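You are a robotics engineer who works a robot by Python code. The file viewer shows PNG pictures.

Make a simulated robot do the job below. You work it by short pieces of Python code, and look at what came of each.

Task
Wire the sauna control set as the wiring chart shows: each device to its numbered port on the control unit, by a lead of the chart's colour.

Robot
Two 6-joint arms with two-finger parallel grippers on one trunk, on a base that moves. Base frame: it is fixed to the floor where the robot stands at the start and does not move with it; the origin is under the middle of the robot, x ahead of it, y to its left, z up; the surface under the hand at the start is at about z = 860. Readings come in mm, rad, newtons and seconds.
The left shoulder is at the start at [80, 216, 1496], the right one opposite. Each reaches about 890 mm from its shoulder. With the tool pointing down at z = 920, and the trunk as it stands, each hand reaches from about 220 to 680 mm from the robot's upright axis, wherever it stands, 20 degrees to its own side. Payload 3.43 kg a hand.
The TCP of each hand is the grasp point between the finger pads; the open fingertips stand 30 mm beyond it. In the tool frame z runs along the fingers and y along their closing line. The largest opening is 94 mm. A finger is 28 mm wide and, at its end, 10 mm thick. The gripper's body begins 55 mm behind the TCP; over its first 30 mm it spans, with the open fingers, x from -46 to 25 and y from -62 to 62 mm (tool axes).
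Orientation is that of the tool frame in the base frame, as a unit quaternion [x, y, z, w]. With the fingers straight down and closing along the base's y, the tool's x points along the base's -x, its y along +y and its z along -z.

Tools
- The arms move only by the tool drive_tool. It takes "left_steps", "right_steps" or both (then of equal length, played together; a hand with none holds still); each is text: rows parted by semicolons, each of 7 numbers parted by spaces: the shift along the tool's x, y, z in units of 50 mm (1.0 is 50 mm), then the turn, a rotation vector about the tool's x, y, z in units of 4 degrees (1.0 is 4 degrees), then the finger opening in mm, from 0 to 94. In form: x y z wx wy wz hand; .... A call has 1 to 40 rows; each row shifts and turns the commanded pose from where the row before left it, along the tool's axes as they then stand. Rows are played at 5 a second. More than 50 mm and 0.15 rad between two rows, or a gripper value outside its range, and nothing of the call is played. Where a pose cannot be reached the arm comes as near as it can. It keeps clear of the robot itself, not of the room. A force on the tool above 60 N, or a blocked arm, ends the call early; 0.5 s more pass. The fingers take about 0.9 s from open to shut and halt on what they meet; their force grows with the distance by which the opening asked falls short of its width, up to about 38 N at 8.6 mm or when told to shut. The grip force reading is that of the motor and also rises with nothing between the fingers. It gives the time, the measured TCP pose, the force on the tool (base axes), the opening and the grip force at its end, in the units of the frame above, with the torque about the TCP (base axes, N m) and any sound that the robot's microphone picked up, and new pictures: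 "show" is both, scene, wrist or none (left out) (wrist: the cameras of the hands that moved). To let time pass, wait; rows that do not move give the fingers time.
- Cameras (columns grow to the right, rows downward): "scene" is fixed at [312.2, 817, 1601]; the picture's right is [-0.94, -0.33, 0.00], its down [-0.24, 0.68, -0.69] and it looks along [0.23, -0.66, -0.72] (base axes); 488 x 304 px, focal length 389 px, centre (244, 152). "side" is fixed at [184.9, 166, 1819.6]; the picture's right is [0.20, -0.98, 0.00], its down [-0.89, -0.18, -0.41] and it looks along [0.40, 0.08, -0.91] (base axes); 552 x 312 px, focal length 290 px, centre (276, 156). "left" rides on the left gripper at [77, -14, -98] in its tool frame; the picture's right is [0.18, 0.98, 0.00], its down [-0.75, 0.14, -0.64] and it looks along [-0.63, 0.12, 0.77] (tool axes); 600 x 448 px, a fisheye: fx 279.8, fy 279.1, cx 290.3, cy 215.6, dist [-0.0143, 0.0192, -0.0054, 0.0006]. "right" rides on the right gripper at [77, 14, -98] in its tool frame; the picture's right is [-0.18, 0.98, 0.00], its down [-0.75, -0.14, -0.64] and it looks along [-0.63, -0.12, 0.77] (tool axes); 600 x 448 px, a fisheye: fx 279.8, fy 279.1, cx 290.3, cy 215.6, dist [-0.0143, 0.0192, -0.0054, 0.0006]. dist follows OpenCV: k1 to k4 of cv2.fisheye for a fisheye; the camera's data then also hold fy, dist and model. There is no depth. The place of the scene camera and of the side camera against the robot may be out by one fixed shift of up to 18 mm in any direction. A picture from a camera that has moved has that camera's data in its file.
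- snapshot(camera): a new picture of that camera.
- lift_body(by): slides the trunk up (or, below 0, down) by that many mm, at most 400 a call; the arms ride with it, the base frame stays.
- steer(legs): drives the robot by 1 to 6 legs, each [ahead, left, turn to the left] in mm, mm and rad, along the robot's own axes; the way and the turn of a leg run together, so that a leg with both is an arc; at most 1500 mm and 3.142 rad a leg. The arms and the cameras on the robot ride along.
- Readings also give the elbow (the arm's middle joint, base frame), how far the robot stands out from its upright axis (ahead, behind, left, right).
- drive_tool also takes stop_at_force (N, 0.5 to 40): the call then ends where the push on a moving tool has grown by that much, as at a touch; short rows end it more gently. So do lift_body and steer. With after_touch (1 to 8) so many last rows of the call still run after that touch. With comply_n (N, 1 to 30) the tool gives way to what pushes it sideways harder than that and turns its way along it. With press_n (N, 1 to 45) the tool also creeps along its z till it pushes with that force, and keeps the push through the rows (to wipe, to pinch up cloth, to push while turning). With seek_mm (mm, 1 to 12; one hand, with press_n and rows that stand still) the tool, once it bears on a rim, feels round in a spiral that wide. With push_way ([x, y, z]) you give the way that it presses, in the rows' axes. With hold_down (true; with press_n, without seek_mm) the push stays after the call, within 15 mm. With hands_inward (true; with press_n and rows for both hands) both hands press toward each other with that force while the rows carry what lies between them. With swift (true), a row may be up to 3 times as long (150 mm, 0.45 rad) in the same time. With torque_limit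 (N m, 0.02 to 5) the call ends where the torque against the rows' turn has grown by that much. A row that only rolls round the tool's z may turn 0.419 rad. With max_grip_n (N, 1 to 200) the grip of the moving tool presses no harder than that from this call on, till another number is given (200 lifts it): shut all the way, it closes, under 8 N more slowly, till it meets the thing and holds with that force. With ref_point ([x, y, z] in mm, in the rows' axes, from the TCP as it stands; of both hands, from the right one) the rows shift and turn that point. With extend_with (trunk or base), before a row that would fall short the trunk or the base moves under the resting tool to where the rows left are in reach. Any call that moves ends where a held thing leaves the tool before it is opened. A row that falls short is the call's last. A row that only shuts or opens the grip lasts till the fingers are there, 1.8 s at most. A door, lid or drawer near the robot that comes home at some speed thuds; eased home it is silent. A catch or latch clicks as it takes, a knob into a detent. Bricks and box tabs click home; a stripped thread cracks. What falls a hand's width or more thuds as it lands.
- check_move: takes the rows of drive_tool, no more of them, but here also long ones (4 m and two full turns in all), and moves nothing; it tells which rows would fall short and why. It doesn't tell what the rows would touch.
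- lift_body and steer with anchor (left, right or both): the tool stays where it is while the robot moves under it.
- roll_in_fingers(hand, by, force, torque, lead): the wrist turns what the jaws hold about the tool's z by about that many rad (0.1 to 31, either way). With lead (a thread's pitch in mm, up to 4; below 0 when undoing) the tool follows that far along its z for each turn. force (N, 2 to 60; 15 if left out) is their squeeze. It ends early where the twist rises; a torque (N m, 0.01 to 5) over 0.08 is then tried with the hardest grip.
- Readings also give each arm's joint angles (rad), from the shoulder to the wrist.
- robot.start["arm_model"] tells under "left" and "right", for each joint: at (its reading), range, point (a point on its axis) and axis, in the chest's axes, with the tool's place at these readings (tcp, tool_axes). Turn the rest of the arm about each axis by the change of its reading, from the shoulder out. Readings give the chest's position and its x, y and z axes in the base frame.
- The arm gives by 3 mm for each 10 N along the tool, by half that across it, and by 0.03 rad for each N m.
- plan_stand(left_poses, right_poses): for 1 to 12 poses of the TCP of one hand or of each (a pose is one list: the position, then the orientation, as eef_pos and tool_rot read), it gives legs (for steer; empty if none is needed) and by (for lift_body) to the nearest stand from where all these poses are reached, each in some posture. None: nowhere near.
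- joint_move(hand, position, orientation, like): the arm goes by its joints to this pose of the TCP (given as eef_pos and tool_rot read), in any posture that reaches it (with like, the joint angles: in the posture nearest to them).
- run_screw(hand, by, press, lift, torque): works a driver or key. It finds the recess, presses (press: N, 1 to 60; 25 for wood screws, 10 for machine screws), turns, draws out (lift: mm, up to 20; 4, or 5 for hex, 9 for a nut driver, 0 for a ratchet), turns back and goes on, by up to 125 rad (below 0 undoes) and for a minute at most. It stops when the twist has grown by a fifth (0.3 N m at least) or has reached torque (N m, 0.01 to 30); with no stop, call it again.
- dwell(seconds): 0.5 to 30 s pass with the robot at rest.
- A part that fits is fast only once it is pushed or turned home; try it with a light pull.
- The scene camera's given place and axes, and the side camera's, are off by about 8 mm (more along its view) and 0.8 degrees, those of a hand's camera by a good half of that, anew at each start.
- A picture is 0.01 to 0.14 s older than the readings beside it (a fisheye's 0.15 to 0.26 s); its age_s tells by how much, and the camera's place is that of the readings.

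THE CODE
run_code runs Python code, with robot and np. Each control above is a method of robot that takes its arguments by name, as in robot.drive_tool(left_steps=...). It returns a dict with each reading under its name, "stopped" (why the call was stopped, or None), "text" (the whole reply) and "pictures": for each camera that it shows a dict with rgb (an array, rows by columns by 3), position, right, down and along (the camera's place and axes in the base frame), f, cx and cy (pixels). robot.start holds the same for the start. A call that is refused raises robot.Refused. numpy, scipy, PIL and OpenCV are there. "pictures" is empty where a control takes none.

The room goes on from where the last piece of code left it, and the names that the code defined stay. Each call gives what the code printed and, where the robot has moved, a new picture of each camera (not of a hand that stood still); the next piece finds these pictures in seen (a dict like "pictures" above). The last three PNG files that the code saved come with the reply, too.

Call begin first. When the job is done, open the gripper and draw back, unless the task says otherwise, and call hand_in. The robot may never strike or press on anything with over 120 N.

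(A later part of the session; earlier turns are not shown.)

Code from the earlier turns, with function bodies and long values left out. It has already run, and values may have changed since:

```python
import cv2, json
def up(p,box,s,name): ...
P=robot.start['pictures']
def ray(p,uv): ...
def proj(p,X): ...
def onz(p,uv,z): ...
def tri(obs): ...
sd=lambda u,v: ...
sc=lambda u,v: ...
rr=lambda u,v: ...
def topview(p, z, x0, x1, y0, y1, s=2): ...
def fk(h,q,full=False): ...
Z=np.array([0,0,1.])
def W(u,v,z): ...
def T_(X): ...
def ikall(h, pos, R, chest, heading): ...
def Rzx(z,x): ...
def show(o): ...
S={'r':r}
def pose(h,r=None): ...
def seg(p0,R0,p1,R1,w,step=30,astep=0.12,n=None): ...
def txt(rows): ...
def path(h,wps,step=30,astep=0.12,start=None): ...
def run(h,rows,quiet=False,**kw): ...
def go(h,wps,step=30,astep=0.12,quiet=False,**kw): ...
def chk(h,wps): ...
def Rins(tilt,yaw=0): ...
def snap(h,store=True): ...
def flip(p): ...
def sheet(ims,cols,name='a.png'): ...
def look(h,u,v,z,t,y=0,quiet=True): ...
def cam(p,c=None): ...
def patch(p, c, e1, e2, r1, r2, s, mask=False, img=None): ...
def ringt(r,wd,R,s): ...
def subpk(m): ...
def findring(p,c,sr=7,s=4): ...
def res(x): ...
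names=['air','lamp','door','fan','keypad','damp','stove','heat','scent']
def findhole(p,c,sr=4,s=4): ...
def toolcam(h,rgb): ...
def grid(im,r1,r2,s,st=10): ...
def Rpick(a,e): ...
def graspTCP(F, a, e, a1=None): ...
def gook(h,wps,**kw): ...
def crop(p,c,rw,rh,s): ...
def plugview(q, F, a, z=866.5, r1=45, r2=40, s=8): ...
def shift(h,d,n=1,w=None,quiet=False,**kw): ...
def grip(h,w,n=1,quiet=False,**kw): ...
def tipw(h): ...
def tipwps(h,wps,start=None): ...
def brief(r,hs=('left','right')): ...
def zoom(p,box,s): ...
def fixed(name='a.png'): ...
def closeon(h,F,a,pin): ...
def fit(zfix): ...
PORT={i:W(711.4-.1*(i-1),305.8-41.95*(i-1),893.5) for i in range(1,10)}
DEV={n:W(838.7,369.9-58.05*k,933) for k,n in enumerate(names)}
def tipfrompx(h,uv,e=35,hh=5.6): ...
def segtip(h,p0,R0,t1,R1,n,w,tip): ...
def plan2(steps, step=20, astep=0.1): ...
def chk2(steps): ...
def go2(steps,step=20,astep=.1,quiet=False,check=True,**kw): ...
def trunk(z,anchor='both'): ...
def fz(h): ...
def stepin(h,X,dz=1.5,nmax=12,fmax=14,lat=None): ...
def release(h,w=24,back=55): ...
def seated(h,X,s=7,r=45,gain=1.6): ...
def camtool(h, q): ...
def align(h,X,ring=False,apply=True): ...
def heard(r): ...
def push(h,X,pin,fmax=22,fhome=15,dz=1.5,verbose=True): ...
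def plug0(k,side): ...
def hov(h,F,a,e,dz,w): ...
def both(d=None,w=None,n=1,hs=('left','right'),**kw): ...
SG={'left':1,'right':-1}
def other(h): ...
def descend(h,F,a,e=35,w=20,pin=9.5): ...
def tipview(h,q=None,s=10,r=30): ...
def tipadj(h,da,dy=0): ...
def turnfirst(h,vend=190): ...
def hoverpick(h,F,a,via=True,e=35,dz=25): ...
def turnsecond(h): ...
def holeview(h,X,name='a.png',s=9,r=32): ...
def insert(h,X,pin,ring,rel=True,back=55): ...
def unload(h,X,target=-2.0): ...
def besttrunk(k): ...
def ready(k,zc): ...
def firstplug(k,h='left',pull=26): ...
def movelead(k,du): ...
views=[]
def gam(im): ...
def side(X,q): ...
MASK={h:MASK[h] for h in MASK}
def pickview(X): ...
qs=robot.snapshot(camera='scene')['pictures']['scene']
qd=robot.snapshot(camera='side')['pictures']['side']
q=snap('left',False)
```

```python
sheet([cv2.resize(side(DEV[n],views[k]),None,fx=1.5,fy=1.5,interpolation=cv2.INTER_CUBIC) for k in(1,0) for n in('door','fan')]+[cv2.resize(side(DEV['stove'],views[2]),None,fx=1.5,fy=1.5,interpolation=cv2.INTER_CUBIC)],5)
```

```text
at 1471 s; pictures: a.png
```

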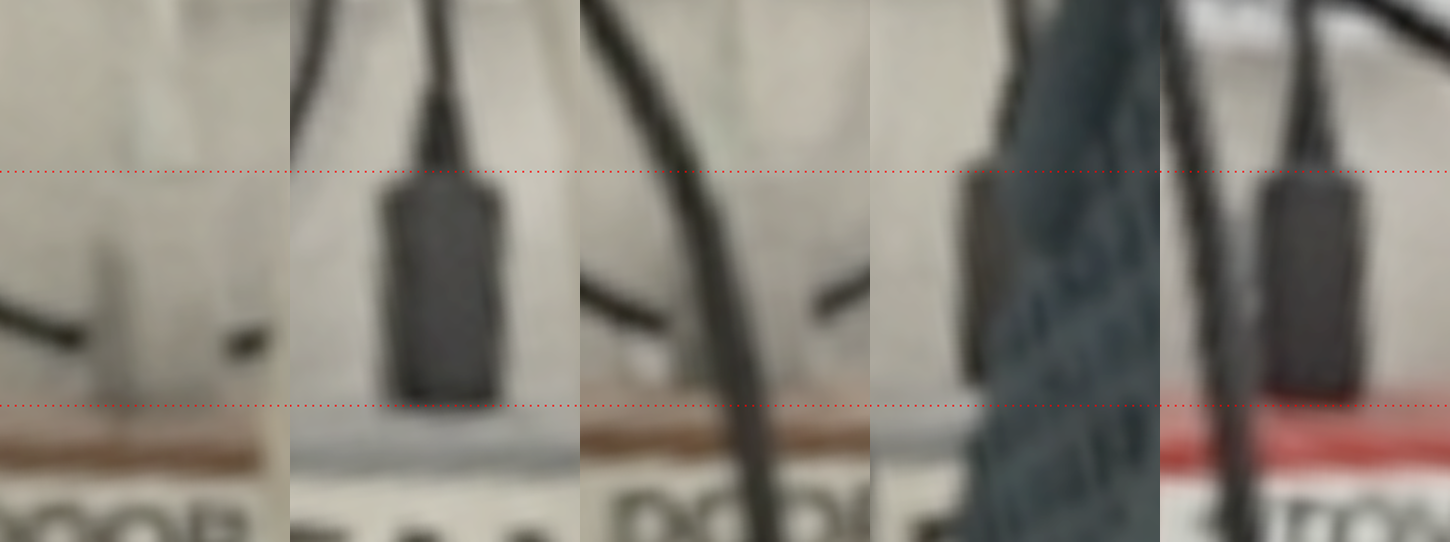

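Request:
hand_in()

```text
Handed in.
```

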